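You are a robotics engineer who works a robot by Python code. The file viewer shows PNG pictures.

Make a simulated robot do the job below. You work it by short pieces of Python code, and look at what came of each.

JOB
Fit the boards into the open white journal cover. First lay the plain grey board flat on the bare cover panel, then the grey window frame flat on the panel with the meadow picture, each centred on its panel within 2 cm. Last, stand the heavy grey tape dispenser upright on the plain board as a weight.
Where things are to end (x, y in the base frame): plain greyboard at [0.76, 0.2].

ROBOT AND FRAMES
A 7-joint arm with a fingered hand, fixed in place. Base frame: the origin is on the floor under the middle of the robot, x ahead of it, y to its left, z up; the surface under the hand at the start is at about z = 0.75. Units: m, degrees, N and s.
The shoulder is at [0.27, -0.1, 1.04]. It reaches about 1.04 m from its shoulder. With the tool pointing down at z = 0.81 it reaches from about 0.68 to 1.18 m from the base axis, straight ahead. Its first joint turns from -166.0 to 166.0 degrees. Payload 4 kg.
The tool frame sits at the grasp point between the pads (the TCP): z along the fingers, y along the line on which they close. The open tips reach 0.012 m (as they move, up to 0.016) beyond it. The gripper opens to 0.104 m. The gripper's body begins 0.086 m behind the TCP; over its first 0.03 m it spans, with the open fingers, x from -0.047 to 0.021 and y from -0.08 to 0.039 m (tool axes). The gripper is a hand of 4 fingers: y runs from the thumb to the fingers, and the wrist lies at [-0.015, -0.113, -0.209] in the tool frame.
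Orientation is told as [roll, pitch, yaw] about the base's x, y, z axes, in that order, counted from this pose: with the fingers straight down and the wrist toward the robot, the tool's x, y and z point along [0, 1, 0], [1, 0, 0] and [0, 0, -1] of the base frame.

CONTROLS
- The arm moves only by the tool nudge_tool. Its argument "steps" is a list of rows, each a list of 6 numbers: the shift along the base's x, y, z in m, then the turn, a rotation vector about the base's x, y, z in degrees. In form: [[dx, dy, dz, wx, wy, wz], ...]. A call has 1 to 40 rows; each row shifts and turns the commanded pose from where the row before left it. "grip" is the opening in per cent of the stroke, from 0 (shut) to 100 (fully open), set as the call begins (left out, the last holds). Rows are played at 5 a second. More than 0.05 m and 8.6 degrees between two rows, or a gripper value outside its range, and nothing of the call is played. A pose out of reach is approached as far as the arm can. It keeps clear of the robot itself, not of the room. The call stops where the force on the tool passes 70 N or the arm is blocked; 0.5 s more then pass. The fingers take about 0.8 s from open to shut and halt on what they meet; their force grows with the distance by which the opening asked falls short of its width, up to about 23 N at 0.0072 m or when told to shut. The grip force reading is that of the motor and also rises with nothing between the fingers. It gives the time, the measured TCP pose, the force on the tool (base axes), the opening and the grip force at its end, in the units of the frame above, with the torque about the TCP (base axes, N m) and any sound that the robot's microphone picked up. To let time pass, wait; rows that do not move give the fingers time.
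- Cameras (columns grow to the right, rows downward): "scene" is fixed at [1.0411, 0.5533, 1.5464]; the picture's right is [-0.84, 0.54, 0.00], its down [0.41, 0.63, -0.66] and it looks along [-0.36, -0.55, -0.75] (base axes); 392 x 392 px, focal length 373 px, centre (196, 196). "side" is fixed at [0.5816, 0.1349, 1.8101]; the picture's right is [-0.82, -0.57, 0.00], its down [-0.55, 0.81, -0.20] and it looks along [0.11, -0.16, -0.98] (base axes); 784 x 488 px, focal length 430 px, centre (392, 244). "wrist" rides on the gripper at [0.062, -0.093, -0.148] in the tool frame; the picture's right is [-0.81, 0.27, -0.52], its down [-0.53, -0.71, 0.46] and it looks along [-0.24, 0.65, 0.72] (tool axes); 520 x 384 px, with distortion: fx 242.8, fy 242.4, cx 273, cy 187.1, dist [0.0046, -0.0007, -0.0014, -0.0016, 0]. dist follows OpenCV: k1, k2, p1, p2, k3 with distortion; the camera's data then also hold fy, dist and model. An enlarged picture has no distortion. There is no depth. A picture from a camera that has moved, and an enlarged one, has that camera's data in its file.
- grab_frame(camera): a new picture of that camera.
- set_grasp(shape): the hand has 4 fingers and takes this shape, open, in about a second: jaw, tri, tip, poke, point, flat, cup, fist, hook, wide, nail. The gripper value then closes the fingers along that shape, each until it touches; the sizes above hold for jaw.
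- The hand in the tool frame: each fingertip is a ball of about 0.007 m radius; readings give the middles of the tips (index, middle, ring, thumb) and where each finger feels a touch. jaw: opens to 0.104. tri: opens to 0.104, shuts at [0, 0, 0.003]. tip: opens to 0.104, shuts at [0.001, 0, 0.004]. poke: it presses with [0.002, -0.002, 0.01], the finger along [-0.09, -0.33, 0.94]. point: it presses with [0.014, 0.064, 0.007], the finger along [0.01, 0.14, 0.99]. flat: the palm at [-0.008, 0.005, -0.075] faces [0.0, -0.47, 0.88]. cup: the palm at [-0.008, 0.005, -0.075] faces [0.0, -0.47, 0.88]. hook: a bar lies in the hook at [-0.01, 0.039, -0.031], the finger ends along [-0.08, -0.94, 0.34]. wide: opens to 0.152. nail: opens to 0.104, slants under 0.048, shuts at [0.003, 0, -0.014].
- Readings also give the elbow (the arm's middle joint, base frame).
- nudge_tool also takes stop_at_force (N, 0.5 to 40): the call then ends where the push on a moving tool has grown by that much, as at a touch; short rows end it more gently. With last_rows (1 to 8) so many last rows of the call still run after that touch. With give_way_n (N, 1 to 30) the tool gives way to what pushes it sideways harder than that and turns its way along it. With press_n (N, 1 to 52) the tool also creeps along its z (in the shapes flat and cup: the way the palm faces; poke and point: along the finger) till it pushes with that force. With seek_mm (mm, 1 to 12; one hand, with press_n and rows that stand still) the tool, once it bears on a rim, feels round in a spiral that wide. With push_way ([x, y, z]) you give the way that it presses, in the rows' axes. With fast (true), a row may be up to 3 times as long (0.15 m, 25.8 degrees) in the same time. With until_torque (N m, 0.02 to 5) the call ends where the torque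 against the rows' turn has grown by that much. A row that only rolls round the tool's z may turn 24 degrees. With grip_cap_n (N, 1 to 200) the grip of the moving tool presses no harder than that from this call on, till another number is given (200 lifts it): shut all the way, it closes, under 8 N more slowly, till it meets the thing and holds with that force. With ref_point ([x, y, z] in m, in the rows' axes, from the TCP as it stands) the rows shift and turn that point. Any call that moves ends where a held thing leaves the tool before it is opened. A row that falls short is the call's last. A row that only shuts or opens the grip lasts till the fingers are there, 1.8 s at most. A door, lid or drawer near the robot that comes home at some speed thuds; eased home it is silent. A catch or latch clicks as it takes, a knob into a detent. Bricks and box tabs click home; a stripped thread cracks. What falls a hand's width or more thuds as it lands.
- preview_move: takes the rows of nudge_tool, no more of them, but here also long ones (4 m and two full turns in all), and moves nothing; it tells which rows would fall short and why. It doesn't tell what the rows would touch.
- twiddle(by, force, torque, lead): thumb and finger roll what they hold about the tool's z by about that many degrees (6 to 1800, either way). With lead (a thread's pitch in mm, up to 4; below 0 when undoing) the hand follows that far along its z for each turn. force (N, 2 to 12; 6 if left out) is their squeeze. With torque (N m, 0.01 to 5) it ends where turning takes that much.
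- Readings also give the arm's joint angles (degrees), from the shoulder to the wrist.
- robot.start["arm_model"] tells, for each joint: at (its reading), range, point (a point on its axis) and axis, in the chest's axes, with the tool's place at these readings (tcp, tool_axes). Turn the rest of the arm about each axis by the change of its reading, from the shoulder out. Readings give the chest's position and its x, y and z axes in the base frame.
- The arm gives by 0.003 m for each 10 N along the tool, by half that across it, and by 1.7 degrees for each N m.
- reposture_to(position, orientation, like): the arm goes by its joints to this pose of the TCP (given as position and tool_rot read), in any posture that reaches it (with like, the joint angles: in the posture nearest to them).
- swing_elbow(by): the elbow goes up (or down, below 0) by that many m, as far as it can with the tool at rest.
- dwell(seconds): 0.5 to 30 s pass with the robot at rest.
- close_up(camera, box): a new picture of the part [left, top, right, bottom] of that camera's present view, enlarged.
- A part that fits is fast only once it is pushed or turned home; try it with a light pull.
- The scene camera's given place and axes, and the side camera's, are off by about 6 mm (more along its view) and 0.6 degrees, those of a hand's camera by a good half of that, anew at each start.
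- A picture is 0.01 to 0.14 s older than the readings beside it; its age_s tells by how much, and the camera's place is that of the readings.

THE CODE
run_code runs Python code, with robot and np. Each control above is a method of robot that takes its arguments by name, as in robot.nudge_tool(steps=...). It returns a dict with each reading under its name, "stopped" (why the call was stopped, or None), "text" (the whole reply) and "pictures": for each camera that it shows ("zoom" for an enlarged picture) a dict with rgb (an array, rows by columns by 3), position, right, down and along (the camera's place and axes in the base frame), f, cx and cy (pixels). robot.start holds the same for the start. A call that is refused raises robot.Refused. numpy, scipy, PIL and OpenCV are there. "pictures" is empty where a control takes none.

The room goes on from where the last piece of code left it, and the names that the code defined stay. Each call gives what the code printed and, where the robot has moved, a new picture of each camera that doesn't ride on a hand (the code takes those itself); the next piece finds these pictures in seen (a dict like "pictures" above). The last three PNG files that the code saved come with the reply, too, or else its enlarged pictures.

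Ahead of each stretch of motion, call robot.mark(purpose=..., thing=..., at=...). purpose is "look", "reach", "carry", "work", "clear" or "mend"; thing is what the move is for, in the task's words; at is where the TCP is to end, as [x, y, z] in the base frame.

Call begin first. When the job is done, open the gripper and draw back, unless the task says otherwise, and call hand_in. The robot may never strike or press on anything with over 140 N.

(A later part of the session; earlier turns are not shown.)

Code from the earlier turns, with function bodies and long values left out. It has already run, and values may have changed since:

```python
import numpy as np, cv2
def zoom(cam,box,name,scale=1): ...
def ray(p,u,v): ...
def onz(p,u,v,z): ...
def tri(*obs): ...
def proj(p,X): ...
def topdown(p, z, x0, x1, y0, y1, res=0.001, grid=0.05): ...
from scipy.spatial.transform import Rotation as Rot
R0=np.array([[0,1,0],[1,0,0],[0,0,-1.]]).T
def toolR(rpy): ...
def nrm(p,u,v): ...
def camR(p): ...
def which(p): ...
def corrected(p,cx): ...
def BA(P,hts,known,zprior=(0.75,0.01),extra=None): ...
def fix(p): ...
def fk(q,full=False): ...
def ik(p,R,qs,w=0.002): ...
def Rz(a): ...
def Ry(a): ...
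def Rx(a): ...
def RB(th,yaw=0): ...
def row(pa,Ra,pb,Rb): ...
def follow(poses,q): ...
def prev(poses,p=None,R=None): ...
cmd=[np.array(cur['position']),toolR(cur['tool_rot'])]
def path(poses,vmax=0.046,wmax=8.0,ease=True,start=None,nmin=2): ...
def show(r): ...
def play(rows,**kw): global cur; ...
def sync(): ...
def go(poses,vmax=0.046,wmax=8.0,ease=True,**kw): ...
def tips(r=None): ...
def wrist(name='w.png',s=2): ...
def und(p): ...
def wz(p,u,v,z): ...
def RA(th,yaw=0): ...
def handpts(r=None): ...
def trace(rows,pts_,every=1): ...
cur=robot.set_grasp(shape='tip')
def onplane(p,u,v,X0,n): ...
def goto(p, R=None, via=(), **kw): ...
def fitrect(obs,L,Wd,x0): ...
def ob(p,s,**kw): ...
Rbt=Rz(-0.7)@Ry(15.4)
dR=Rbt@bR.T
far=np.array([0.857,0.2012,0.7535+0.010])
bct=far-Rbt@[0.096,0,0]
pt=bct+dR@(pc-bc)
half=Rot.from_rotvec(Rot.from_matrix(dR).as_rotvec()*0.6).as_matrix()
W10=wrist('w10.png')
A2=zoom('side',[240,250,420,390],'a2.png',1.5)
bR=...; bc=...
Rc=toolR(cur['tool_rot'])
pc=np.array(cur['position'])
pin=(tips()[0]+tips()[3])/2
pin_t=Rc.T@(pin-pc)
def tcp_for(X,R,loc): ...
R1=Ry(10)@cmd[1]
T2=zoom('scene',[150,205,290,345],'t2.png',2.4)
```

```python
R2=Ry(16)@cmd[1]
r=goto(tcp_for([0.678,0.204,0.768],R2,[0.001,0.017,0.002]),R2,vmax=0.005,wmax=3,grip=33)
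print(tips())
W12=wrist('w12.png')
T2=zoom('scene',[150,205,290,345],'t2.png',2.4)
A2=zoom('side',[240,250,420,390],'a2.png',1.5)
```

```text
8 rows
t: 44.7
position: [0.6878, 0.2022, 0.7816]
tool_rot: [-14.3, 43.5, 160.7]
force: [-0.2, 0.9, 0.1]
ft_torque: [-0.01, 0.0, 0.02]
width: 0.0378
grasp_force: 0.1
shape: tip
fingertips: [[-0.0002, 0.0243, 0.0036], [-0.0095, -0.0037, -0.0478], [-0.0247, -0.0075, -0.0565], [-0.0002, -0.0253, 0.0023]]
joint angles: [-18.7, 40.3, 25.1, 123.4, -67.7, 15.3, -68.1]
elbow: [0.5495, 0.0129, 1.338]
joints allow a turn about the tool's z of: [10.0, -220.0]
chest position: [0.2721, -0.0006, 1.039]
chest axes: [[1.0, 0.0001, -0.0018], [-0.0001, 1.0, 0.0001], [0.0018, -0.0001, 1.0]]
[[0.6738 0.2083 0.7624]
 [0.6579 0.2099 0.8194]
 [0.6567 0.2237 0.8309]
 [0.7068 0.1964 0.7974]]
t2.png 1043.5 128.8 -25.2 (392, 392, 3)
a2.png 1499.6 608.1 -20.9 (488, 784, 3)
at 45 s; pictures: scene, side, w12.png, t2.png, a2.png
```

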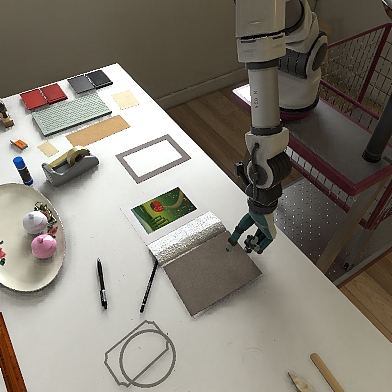

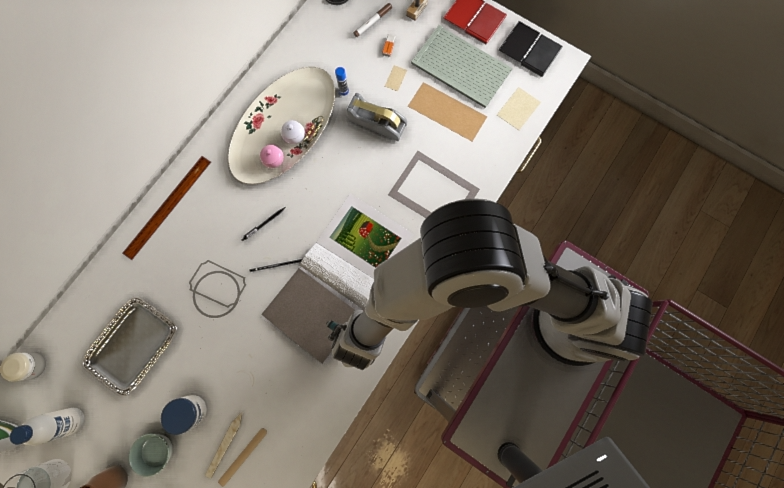

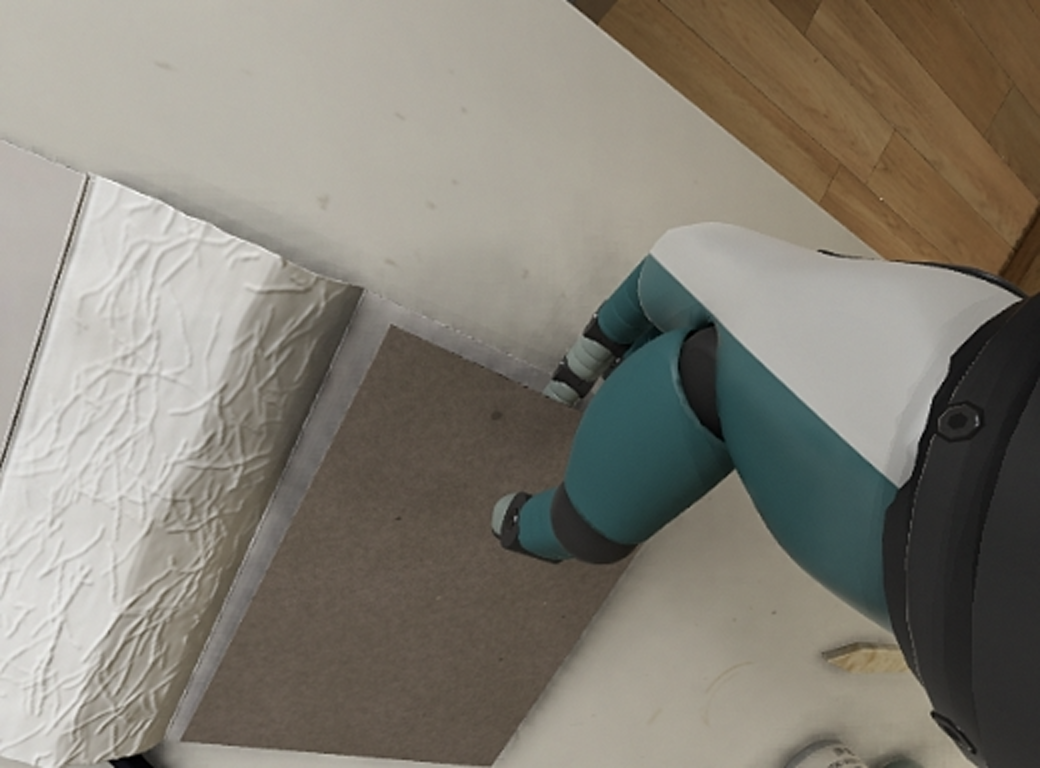

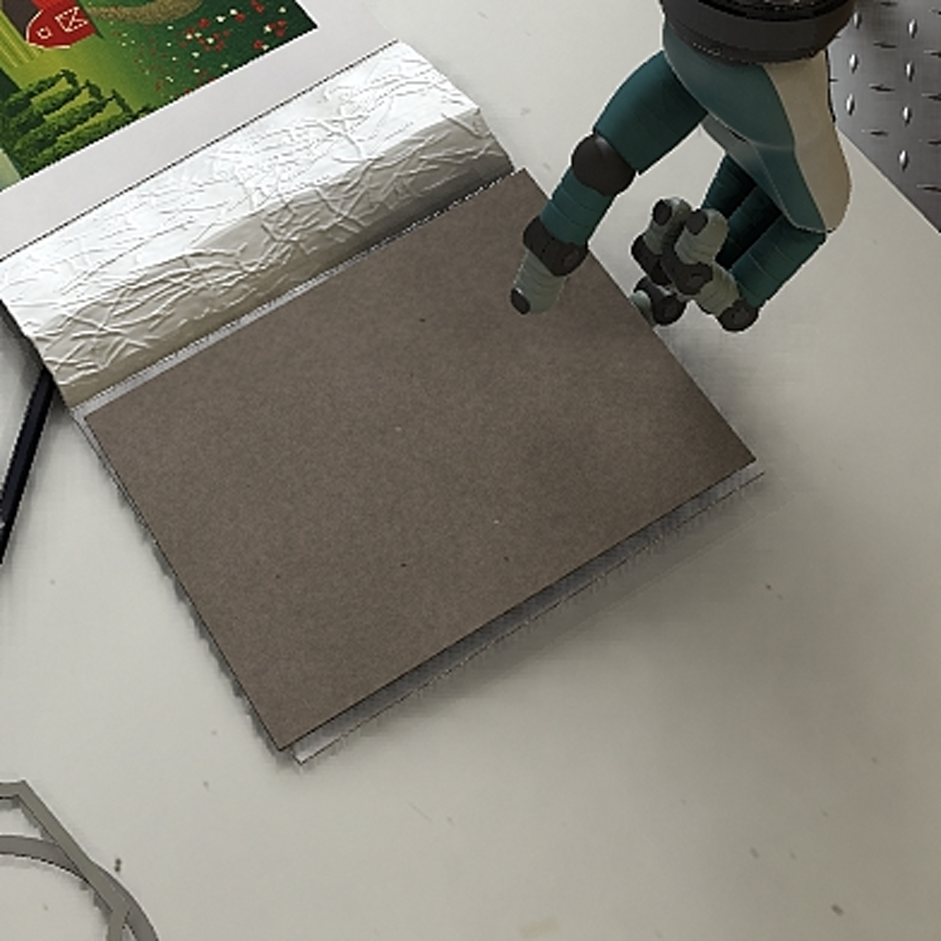

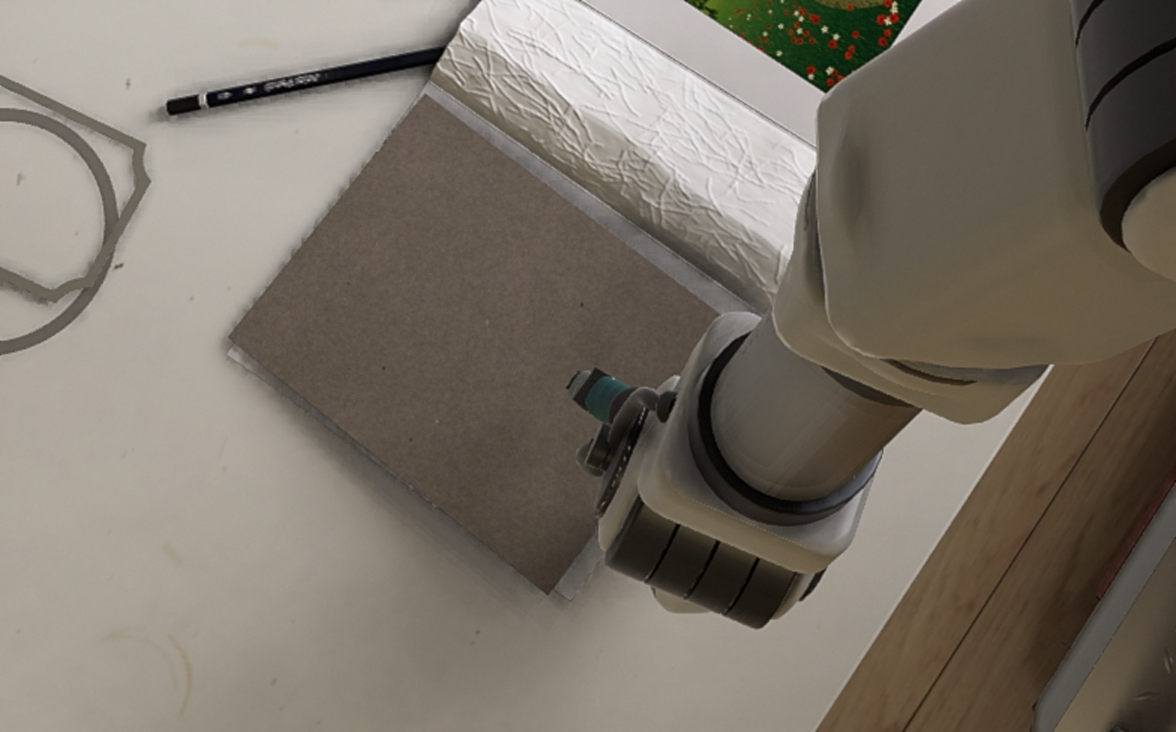

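```python
robot.mark(purpose='clear',thing='plain grey board',at=[0.665,0.203,0.778])
it=np.array(cur['fingertips'][0])
Ra=Ry(8)@cmd[1];Rb=Ry(12)@cmd[1]
r=goto(tcp_for([0.648,0.208,0.7635],Rb,it),Rb,via=[(tcp_for([0.665,0.208,0.7624],Ra,it),Ra)],vmax=0.005,wmax=2.5)
print(tips())
W13=wrist('w13.png')
T2=zoom('scene',[150,205,290,345],'t2.png',2.4)
```

```text
9 rows
t: 46.7
position: [0.6669, 0.2003, 0.7779]
tool_rot: [-9.5, 32.1, 163.8]
force: [0.0, -0.1, 0.0]
ft_torque: [0.02, -0.01, -0.01]
width: 0.0378
grasp_force: 0.0
shape: tip
fingertips: [[-0.0002, 0.0246, 0.0028], [-0.0095, -0.0037, -0.0478], [-0.0247, -0.0075, -0.0565], [-0.0002, -0.0253, 0.0023]]
joint angles: [-3.3, 47.4, 43.2, 119.8, -50.7, 28.2, -87.7]
elbow: [0.5971, -0.0528, 1.306]
joints allow a turn about the tool's z of: [360.0, -210.0]
chest position: [0.2722, -0.0008, 1.039]
chest axes: [[1.0, 0.0, -0.0018], [0.0, 1.0, 0.0002], [0.0018, -0.0002, 1.0]]
[[0.6485 0.2063 0.7625]
 [0.6455 0.2081 0.8211]
 [0.6467 0.2218 0.8325]
 [0.6888 0.1945 0.7895]]
t2.png 1043.5 128.8 -25.2 (392, 392, 3)
at 47 s; pictures: scene, side, w13.png, t2.png
```

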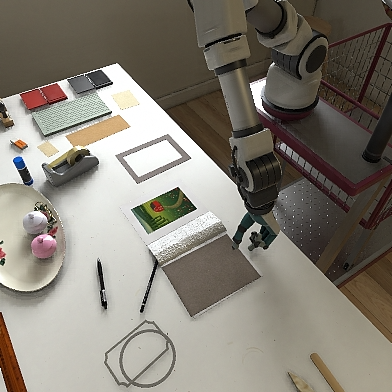

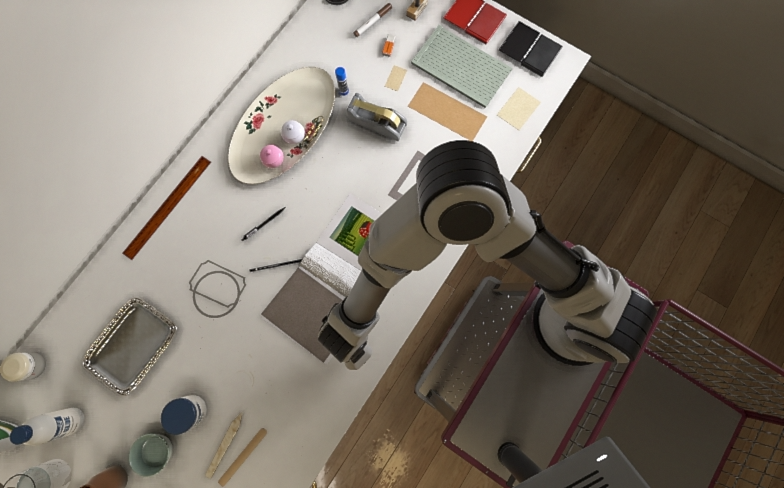

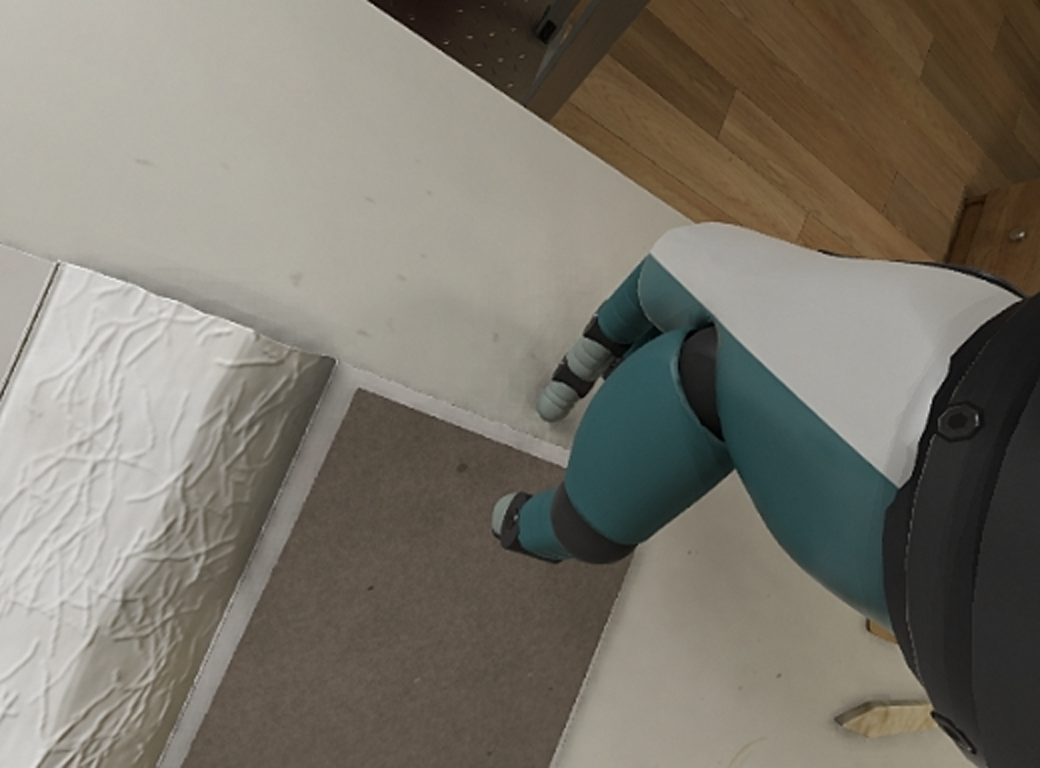

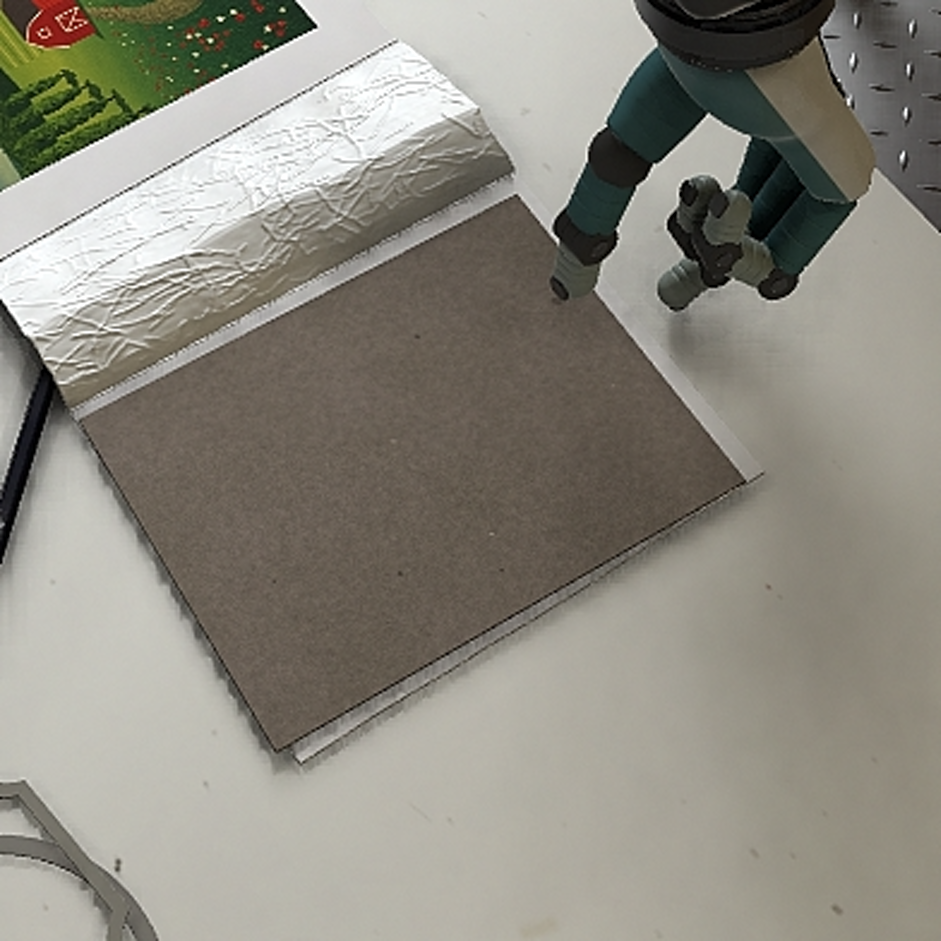

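```python
bc,bR,bC=fitrect(ob(W13,2,NR=(358,388))+ob(T2,2.4,NR=(516,194),FR=(79,420),FL=(275,751),NL=(747,481)),0.192,0.144,np.array([0.76,0.2,0.755,0,0,0]))
robot.mark(purpose='reach',thing='grey window frame',at=[0.689,-0.2865,0.745])
Rn=Rz(90.5)@R0
def slerp(Ra,Rb,s): return Rot.from_rotvec(Rot.from_matrix(Rb@Ra.T).as_rotvec()*s).as_matrix()@Ra
poses=[([0.672,0.17,0.825],slerp(cmd[1],Rn,0.12)),([0.70,-0.08,0.85],slerp(cmd[1],Rn,0.65)),([0.689,-0.2865,0.79],Rn)]
r=go(poses,vmax=0.04,wmax=7)
cur=robot.set_grasp(shape='nail');show(cur);print(tips())
W14=wrist('w14.png')
```

```text
centre [0.7664 0.202  0.7523] rpy [ 0.3  0.8 -2.4] rms mm 0.52
NR [0.6676 0.134  0.7533]
NL [0.6735 0.2779 0.7541]
FR [0.8594 0.1261 0.7505]
FL [0.8653 0.27   0.7513]
16 rows
t: 51.0
position: [0.6906, -0.2839, 0.79]
tool_rot: [0.1, 1.0, 90.7]
force: [-0.5, -0.1, -0.3]
ft_torque: [0.0, -0.02, 0.01]
width: 0.0381
grasp_force: 0.0
shape: tip
fingertips: [[-0.0002, 0.0246, 0.0028], [-0.0095, -0.0037, -0.0478], [-0.0247, -0.0075, -0.0565], [-0.0002, -0.0253, 0.0023]]
joint angles: [72.4, 58.7, 53.2, 110.2, -17.0, 48.3, -106.1]
elbow: [0.4127, -0.4468, 1.241]
joints allow a turn about the tool's z of: [360.0, -130.0]
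chest position: [0.2721, -0.0011, 1.0386]
chest axes: [[1.0, -0.0001, -0.0017], [0.0001, 1.0, 0.002], [0.0017, -0.002, 1.0]]
t: 51.9
position: [0.6907, -0.2838, 0.79]
tool_rot: [0.1, 1.0, 90.7]
force: [0.0, 0.0, 0.0]
ft_torque: [0.01, -0.02, -0.04]
width: 0.0956
grasp_force: 0.1
shape: nail
fingertips: [[-0.0005, 0.0529, 0.0041], [-0.0095, -0.0037, -0.0478], [-0.0247, -0.0075, -0.0565], [0.0, -0.0589, 0.0029]]
joint angles: [72.4, 58.8, 53.2, 110.2, -17.0, 48.3, -106.1]
elbow: [0.4127, -0.4468, 1.241]
chest position: [0.2721, -0.001, 1.0386]
chest axes: [[1.0, 0.0, -0.0017], [0.0, 1.0, 0.002], [0.0017, -0.002, 1.0]]
[[ 0.6905 -0.231   0.785 ]
 [ 0.7003 -0.2865  0.8378]
 [ 0.7156 -0.29    0.8466]
 [ 0.6914 -0.3427  0.7881]]
at 52 s; pictures: scene, side, w14.png
```

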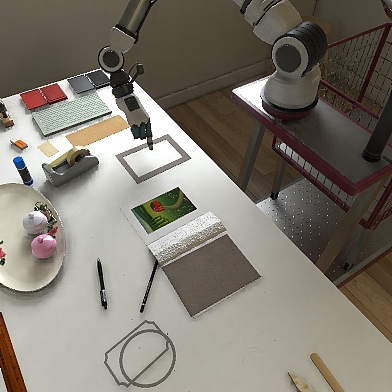

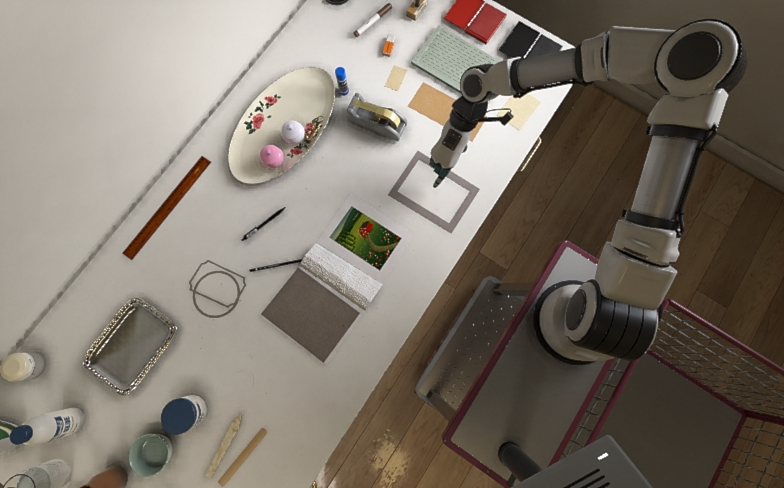

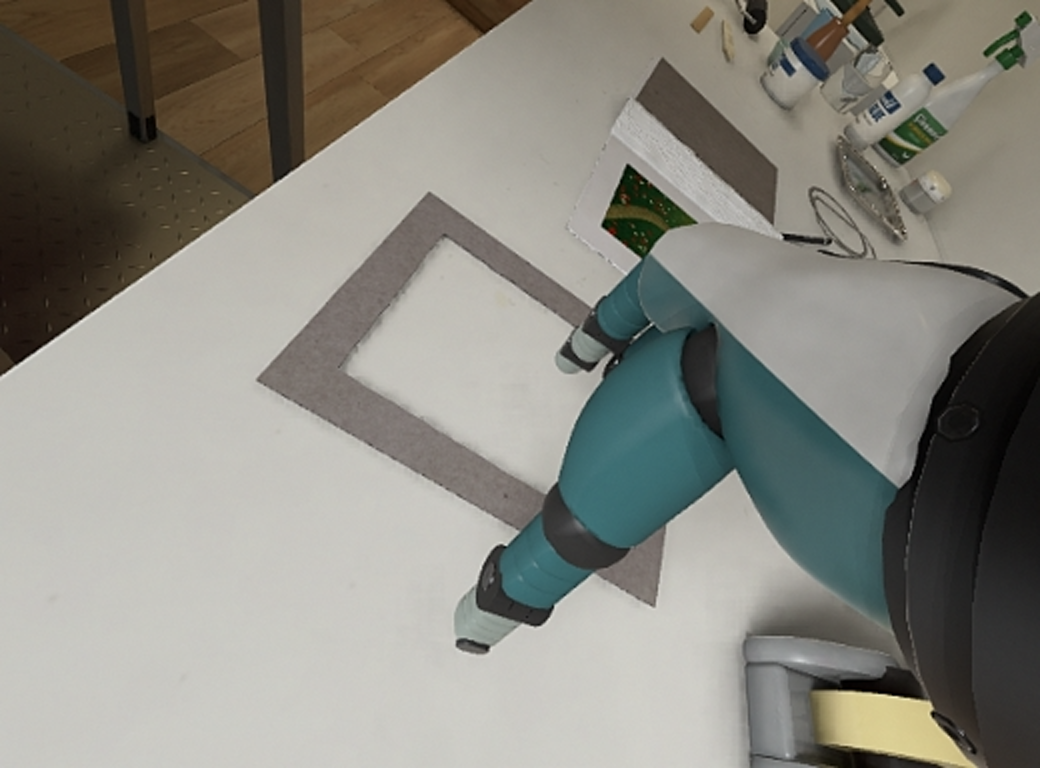

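```python
for k,(u,v) in dict(NR=(257,380),NL=(429,192),FR=(656,606),iNR=(341,369),iNL=(445,234),inner=(546,494),outer=(520,530),pic2=(602,226),pic3=(628,163),cNR=(568,228)).items(): print(k,wz(W14,u/2,v/2,0.7518))
r=goto([0.6895,-0.2862,0.762],Ry(-0.0)@Rx(1.0)@cmd[1],vmax=0.008,grip=30)
print(tips())
W15=wrist('w15.png')
T2=zoom('scene',[110,115,195,200],'t2.png',2.4)
```

```text
NR [ 0.5908 -0.2982  0.7518]
NL [ 0.5896 -0.1563  0.7518]
FR [ 0.7842 -0.2978  0.7518]
iNR [ 0.6111 -0.2768  0.7518]
iNL [ 0.6098 -0.1763  0.7518]
inner [ 0.7137 -0.2776  0.7518]
outer [ 0.7077 -0.2984  0.7518]
pic2 [ 0.6883 -0.0752  0.7518]
pic3 [0.6877 0.0244 0.7518]
cNR [ 0.6674 -0.1024  0.7518]
6 rows
t: 53.6
position: [0.6876, -0.2876, 0.7619]
tool_rot: [0.3, 0.2, 90.7]
force: [-0.8, 0.2, 0.6]
ft_torque: [0.03, -0.03, -0.02]
width: 0.0322
grasp_force: 0.1
shape: nail
fingertips: [[0.0021, 0.0232, -0.0138], [-0.0095, -0.0037, -0.0478], [-0.0247, -0.0075, -0.0565], [0.0015, -0.0238, -0.0142]]
joint angles: [71.8, 61.9, 51.2, 109.1, -18.2, 47.3, -107.2]
elbow: [0.4208, -0.4577, 1.219]
joints allow a turn about the tool's z of: [360.0, -130.0]
chest position: [0.2721, -0.0011, 1.0386]
chest axes: [[1.0, 0.0, -0.0017], [0.0, 1.0, 0.002], [0.0017, -0.002, 1.0]]
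[[ 0.6853 -0.2644  0.7756]
 [ 0.6974 -0.291   0.8097]
 [ 0.7127 -0.2946  0.8183]
 [ 0.6865 -0.3114  0.7762]]
t2.png 1718.8 396.6 373.6 (392, 392, 3)
at 54 s; pictures: scene, side, w15.png, t2.png
```

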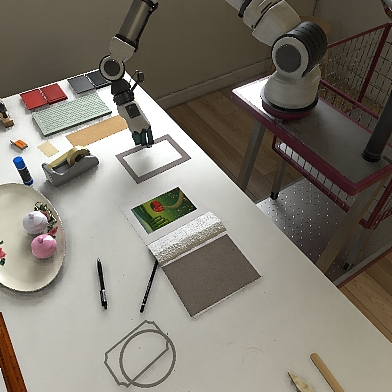

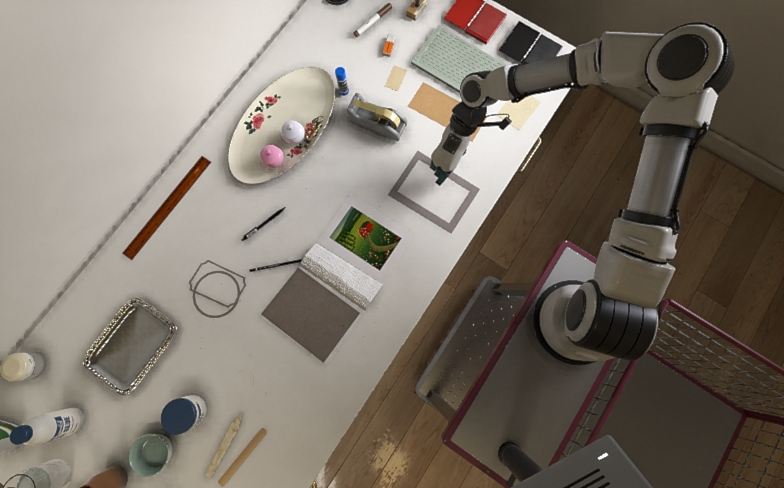

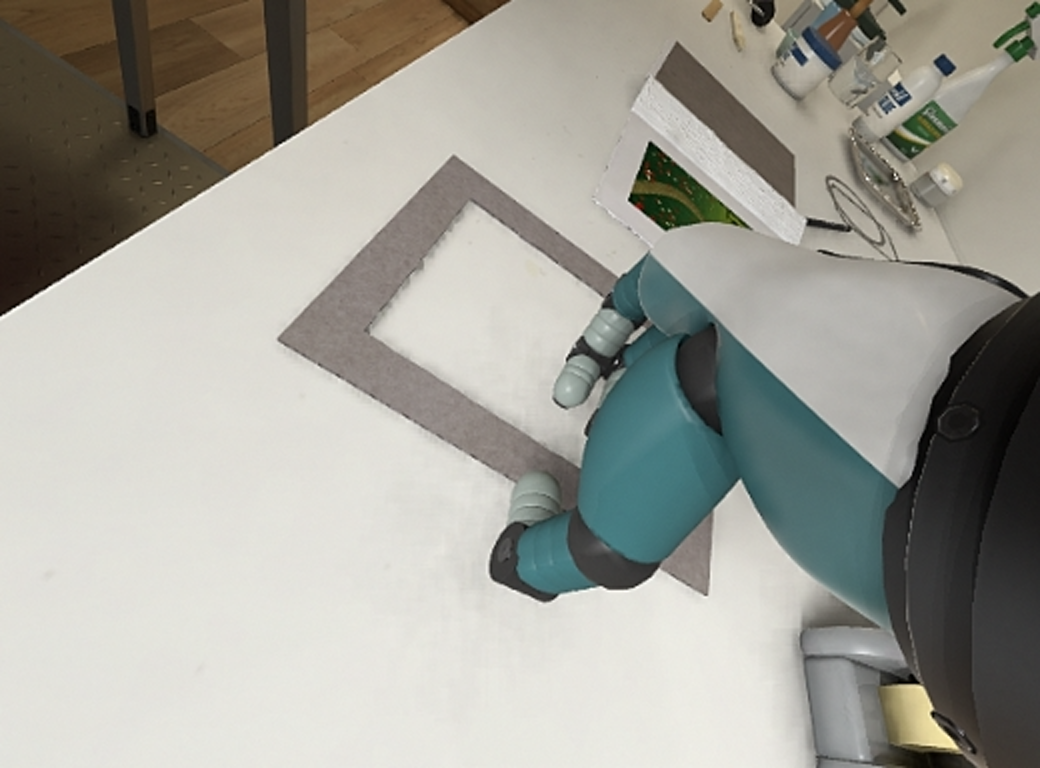

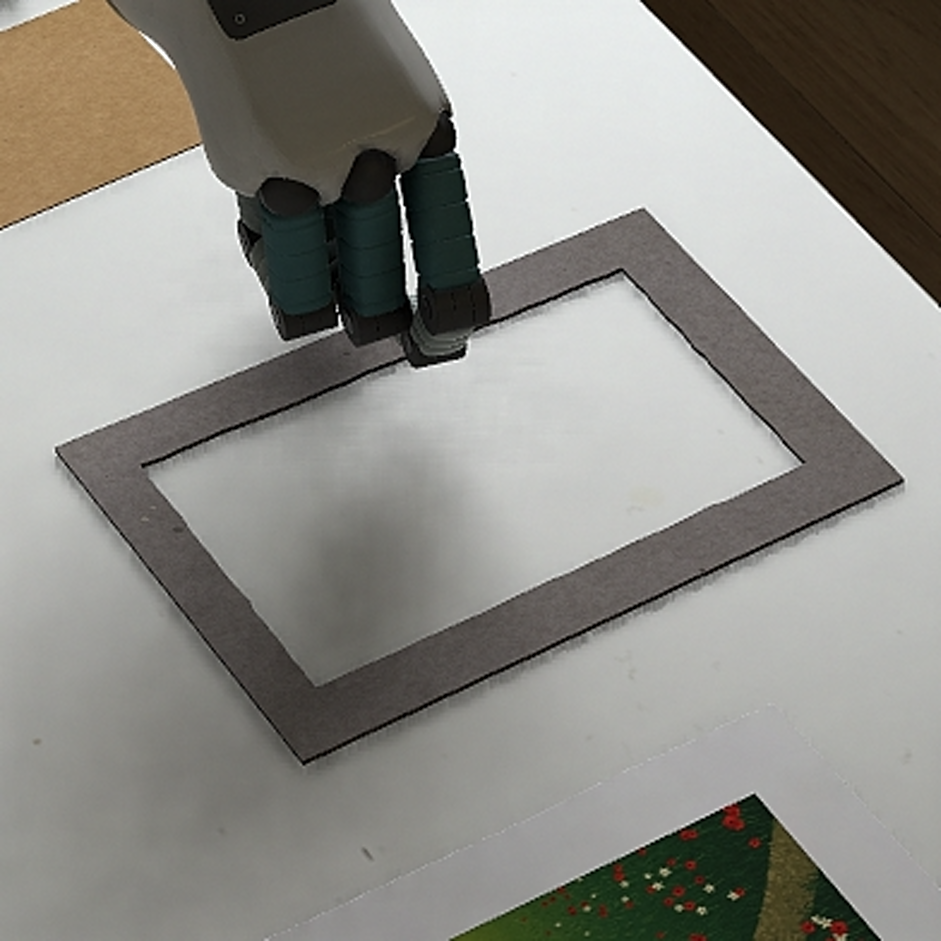

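```python
r=play([[0.0004,0,-0.005,0,0,0],[0.0003,0,-0.005,0,0,0],[0,0,-0.003,0,0,0]])
r=play([[0]*6]*4,press_n=3)
print(tips())
```

```text
t: 54.5
position: [0.6885, -0.2882, 0.7492]
tool_rot: [0.3, 0.2, 90.7]
force: [-0.2, 1.2, 0.6]
ft_torque: [-0.03, 0.02, -0.02]
width: 0.0311
grasp_force: 0.1
shape: nail
fingertips: [[0.0021, 0.0232, -0.0138], [-0.0095, -0.0037, -0.0478], [-0.0247, -0.0075, -0.0565], [0.0015, -0.0238, -0.0142]]
joint angles: [71.2, 63.2, 50.3, 108.7, -18.9, 46.4, -107.4]
elbow: [0.4259, -0.4592, 1.2051]
joints allow a turn about the tool's z of: [360.0, -130.0]
chest position: [0.2722, -0.0011, 1.0386]
chest axes: [[1.0, 0.0, -0.0017], [0.0, 1.0, 0.002], [0.0017, -0.002, 1.0]]
t: 55.6
position: [0.6894, -0.2871, 0.746]
tool_rot: [0.3, 0.1, 90.7]
force: [0.0, -0.5, -0.6]
mean force: [-0.09, 0.31, -0.16]
ft_torque: [0.02, 0.04, 0.01]
width: 0.0311
grasp_force: 0.0
shape: nail
fingertips: [[0.0021, 0.0232, -0.0138], [-0.0095, -0.0037, -0.0478], [-0.0247, -0.0075, -0.0565], [0.0015, -0.0238, -0.0142]]
joint angles: [71.0, 63.5, 50.1, 108.5, -19.0, 46.2, -107.4]
elbow: [0.4258, -0.4606, 1.2052]
joints allow a turn about the tool's z of: [360.0, -130.0]
chest position: [0.2722, -0.0011, 1.0386]
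chest axes: [[1.0, 0.0, -0.0017], [0.0, 1.0, 0.002], [0.0017, -0.002, 1.0]]
[[ 0.6871 -0.2639  0.7598]
 [ 0.6992 -0.2906  0.7938]
 [ 0.7145 -0.2942  0.8024]
 [ 0.6883 -0.3109  0.7602]]
at 56 s; pictures: scene, side
```

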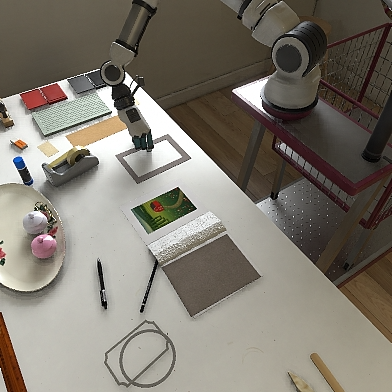

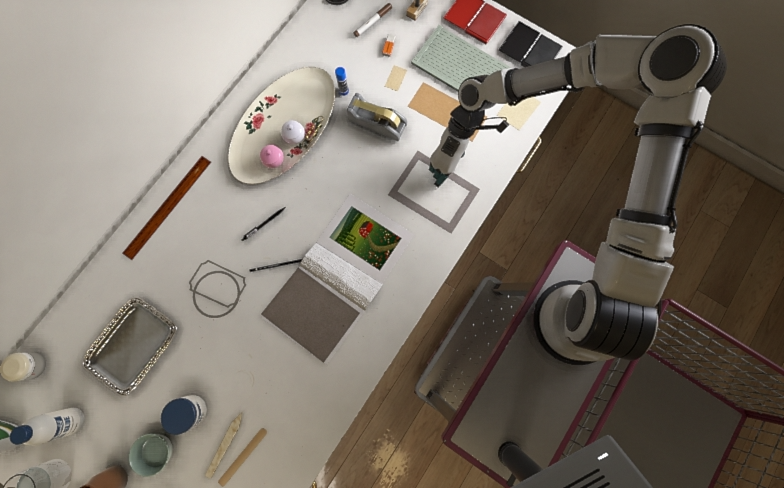

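```python
r=play([[0]*6]*6,press_n=3)
print(tips())
T1=zoom('wrist',[225,165,335,305],'t1.png',2)
```

```text
t: 57.2
position: [0.6898, -0.2876, 0.7438]
tool_rot: [0.4, 0.0, 90.6]
force: [0.2, 0.6, 2.6]
mean force: [0.13, 0.46, 1.05]
ft_torque: [0.01, 0.04, 0.02]
width: 0.0316
grasp_force: 0.1
shape: nail
fingertips: [[0.0021, 0.0232, -0.0138], [-0.0095, -0.0037, -0.0478], [-0.0247, -0.0075, -0.0565], [0.0015, -0.0238, -0.0142]]
touch: [[0.0055, 0.0185, -0.0069], -, -, -]
joint angles: [71.0, 63.8, 49.9, 108.4, -19.2, 46.1, -107.6]
elbow: [0.4279, -0.4584, 1.2043]
joints allow a turn about the tool's z of: [360.0, -130.0]
chest position: [0.2721, -0.001, 1.0386]
chest axes: [[1.0, 0.0, -0.0016], [0.0, 1.0, 0.0019], [0.0016, -0.0019, 1.0]]
[[ 0.6876 -0.2644  0.7576]
 [ 0.6997 -0.2912  0.7915]
 [ 0.715  -0.2948  0.8001]
 [ 0.6886 -0.3114  0.758 ]]
t1.png 665.9 240.4 60.7 (385, 520, 3)
at 57 s; pictures: scene, side, t1.png
```

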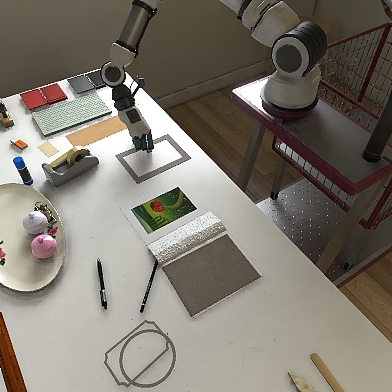

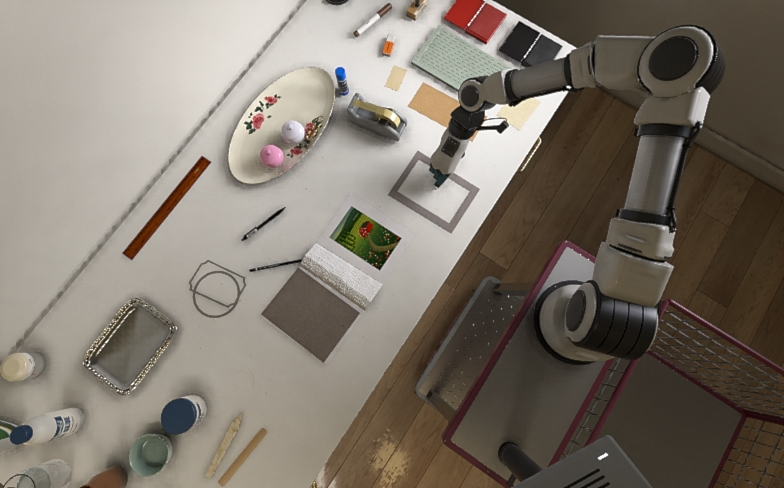

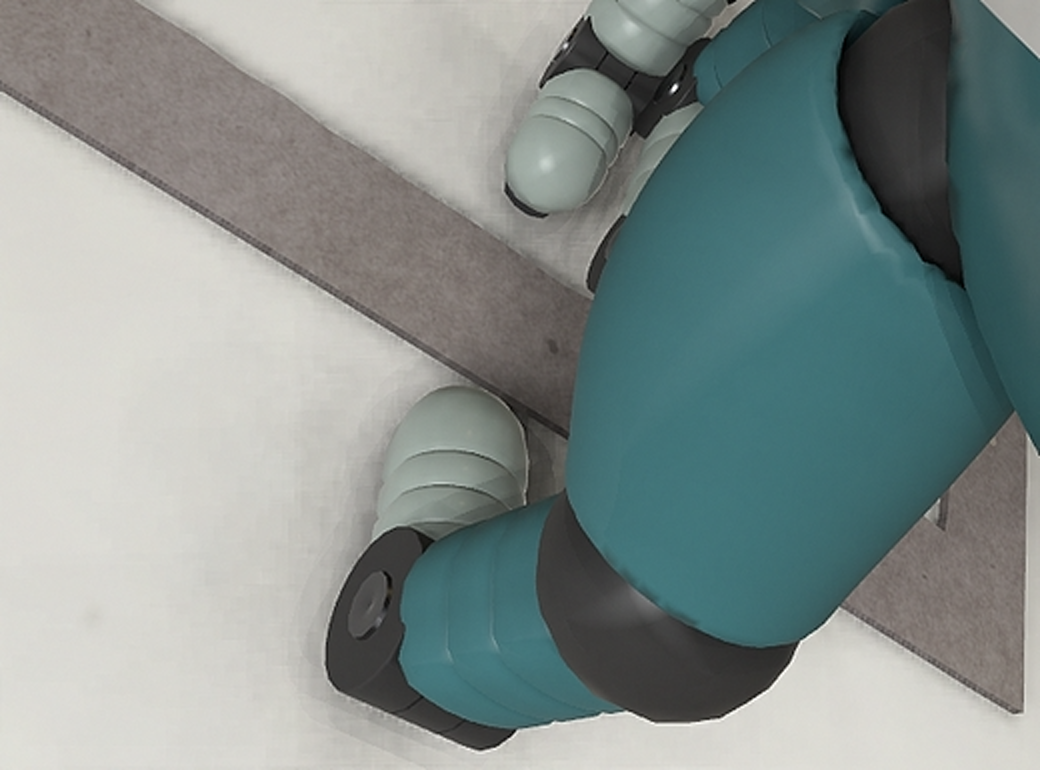

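```python
r=play([[0]*6]*8,press_n=3,grip=0,grip_cap_n=5)
print(tips())
T1=zoom('wrist',[225,165,335,305],'t1.png',2)
T2=zoom('scene',[110,115,195,200],'t2.png',2.4)
```

```text
t: 59.7
position: [0.6882, -0.2861, 0.7449]
tool_rot: [0.4, 0.0, 90.6]
force: [-0.6, -0.9, 3.5]
mean force: [0.08, -0.3, 3.6]
ft_torque: [-0.03, 0.02, -0.02]
width: 0.0138
grasp_force: 5.2
shape: nail
fingertips: [[0.0038, 0.0099, -0.0132], [-0.0085, -0.0054, -0.0549], [-0.0248, -0.0062, -0.0632], [0.0023, -0.0199, -0.0145]]
touch: [[0.0, 0.0062, -0.0066], -, -, [-0.0009, -0.0145, -0.0069]]
joint angles: [71.0, 63.7, 49.9, 108.5, -19.1, 46.1, -107.5]
elbow: [0.4274, -0.4614, 1.2053]
joints allow a turn about the tool's z of: [360.0, -130.0]
chest position: [0.2721, -0.0011, 1.0386]
chest axes: [[1.0, 0.0, -0.0016], [0.0, 1.0, 0.002], [0.0016, -0.002, 1.0]]
[[ 0.6844 -0.2762  0.7581]
 [ 0.6971 -0.2914  0.7997]
 [ 0.7135 -0.292   0.8079]
 [ 0.6862 -0.306   0.7594]]
t1.png 665.9 240.4 60.7 (385, 520, 3)
t2.png 1718.8 396.6 373.6 (392, 392, 3)
at 60 s; pictures: scene, side, t1.png, t2.png
```

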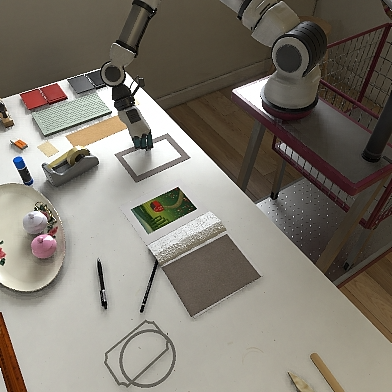

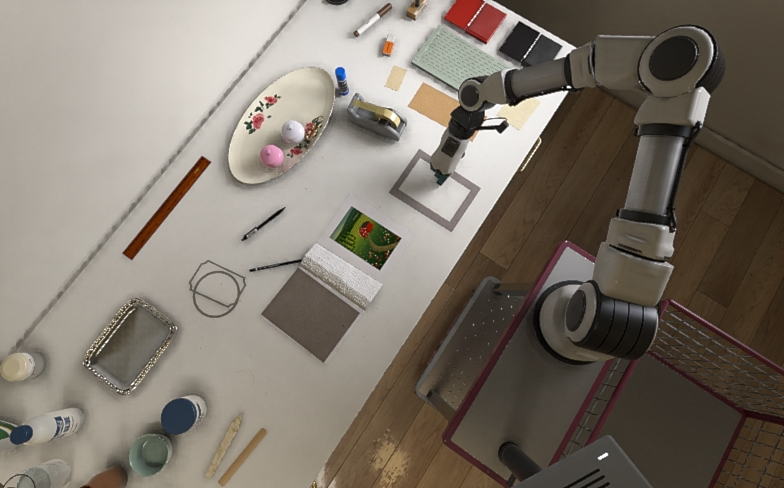

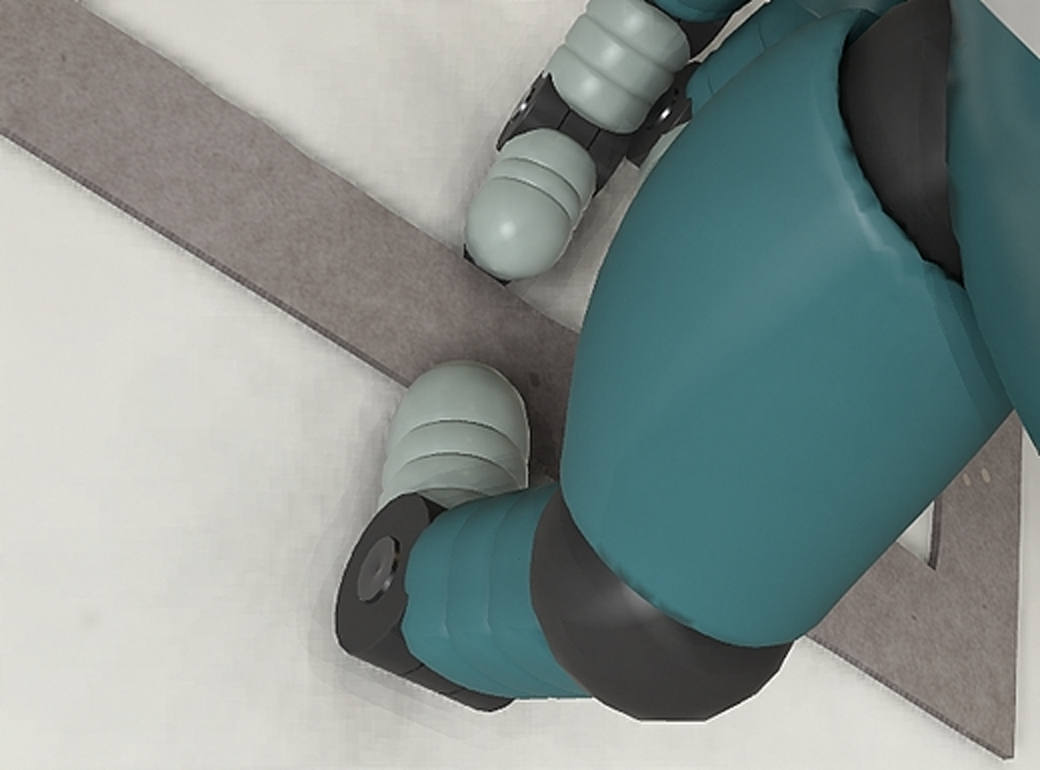

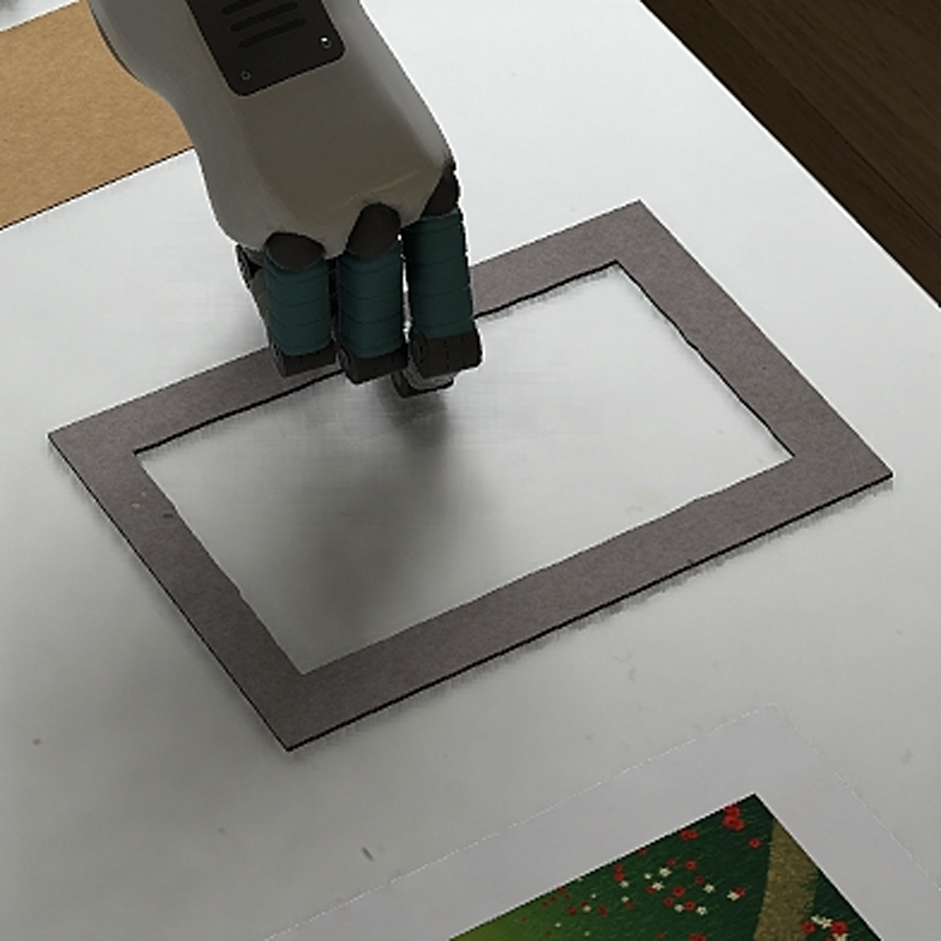

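```python
robot.mark(purpose='carry',thing='grey window frame',at=[0.763,-0.083,0.747])
r=play([[0,0,0.004,0,0,0],[0,0,0.008,0,0,0],[0,0,0.008,0,0,0],[0,0,0.008,0,0,0],[0,0,0.005,0,0,0]])
print(tips())
W16=wrist('w16.png')
T2=zoom('scene',[110,110,195,195],'t2.png',2.4)
A2=zoom('side',[360,130,500,240],'a2.png',1.5)
```

```text
t: 61.1
position: [0.6881, -0.2881, 0.7759]
tool_rot: [0.3, -0.1, 90.5]
force: [0.6, 0.4, 0.8]
ft_torque: [-0.02, -0.01, -0.01]
width: 0.0137
grasp_force: 5.2
shape: nail
fingertips: [[0.0038, 0.0099, -0.0132], [-0.0082, -0.0031, -0.0568], [-0.0252, -0.0052, -0.0638], [0.0023, -0.0199, -0.0145]]
touch: [[-0.0007, 0.0049, -0.0071], -, -, [-0.0015, -0.0152, -0.0068]]
joint angles: [72.2, 60.7, 52.2, 109.3, -17.3, 48.3, -107.0]
elbow: [0.4152, -0.4532, 1.2239]
joints allow a turn about the tool's z of: [360.0, -130.0]
chest position: [0.2721, -0.001, 1.0386]
chest axes: [[1.0, 0.0, -0.0017], [0.0, 1.0, 0.002], [0.0017, -0.002, 1.0]]
[[ 0.6843 -0.2783  0.7891]
 [ 0.6966 -0.2912  0.8327]
 [ 0.7137 -0.2932  0.8396]
 [ 0.686  -0.308   0.7904]]
t2.png 1718.8 396.6 396.6 (392, 392, 3)
a2.png 1908.5 223.4 505.7 (488, 784, 3)
at 61 s; pictures: scene, side, w16.png, t2.png, a2.png
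```

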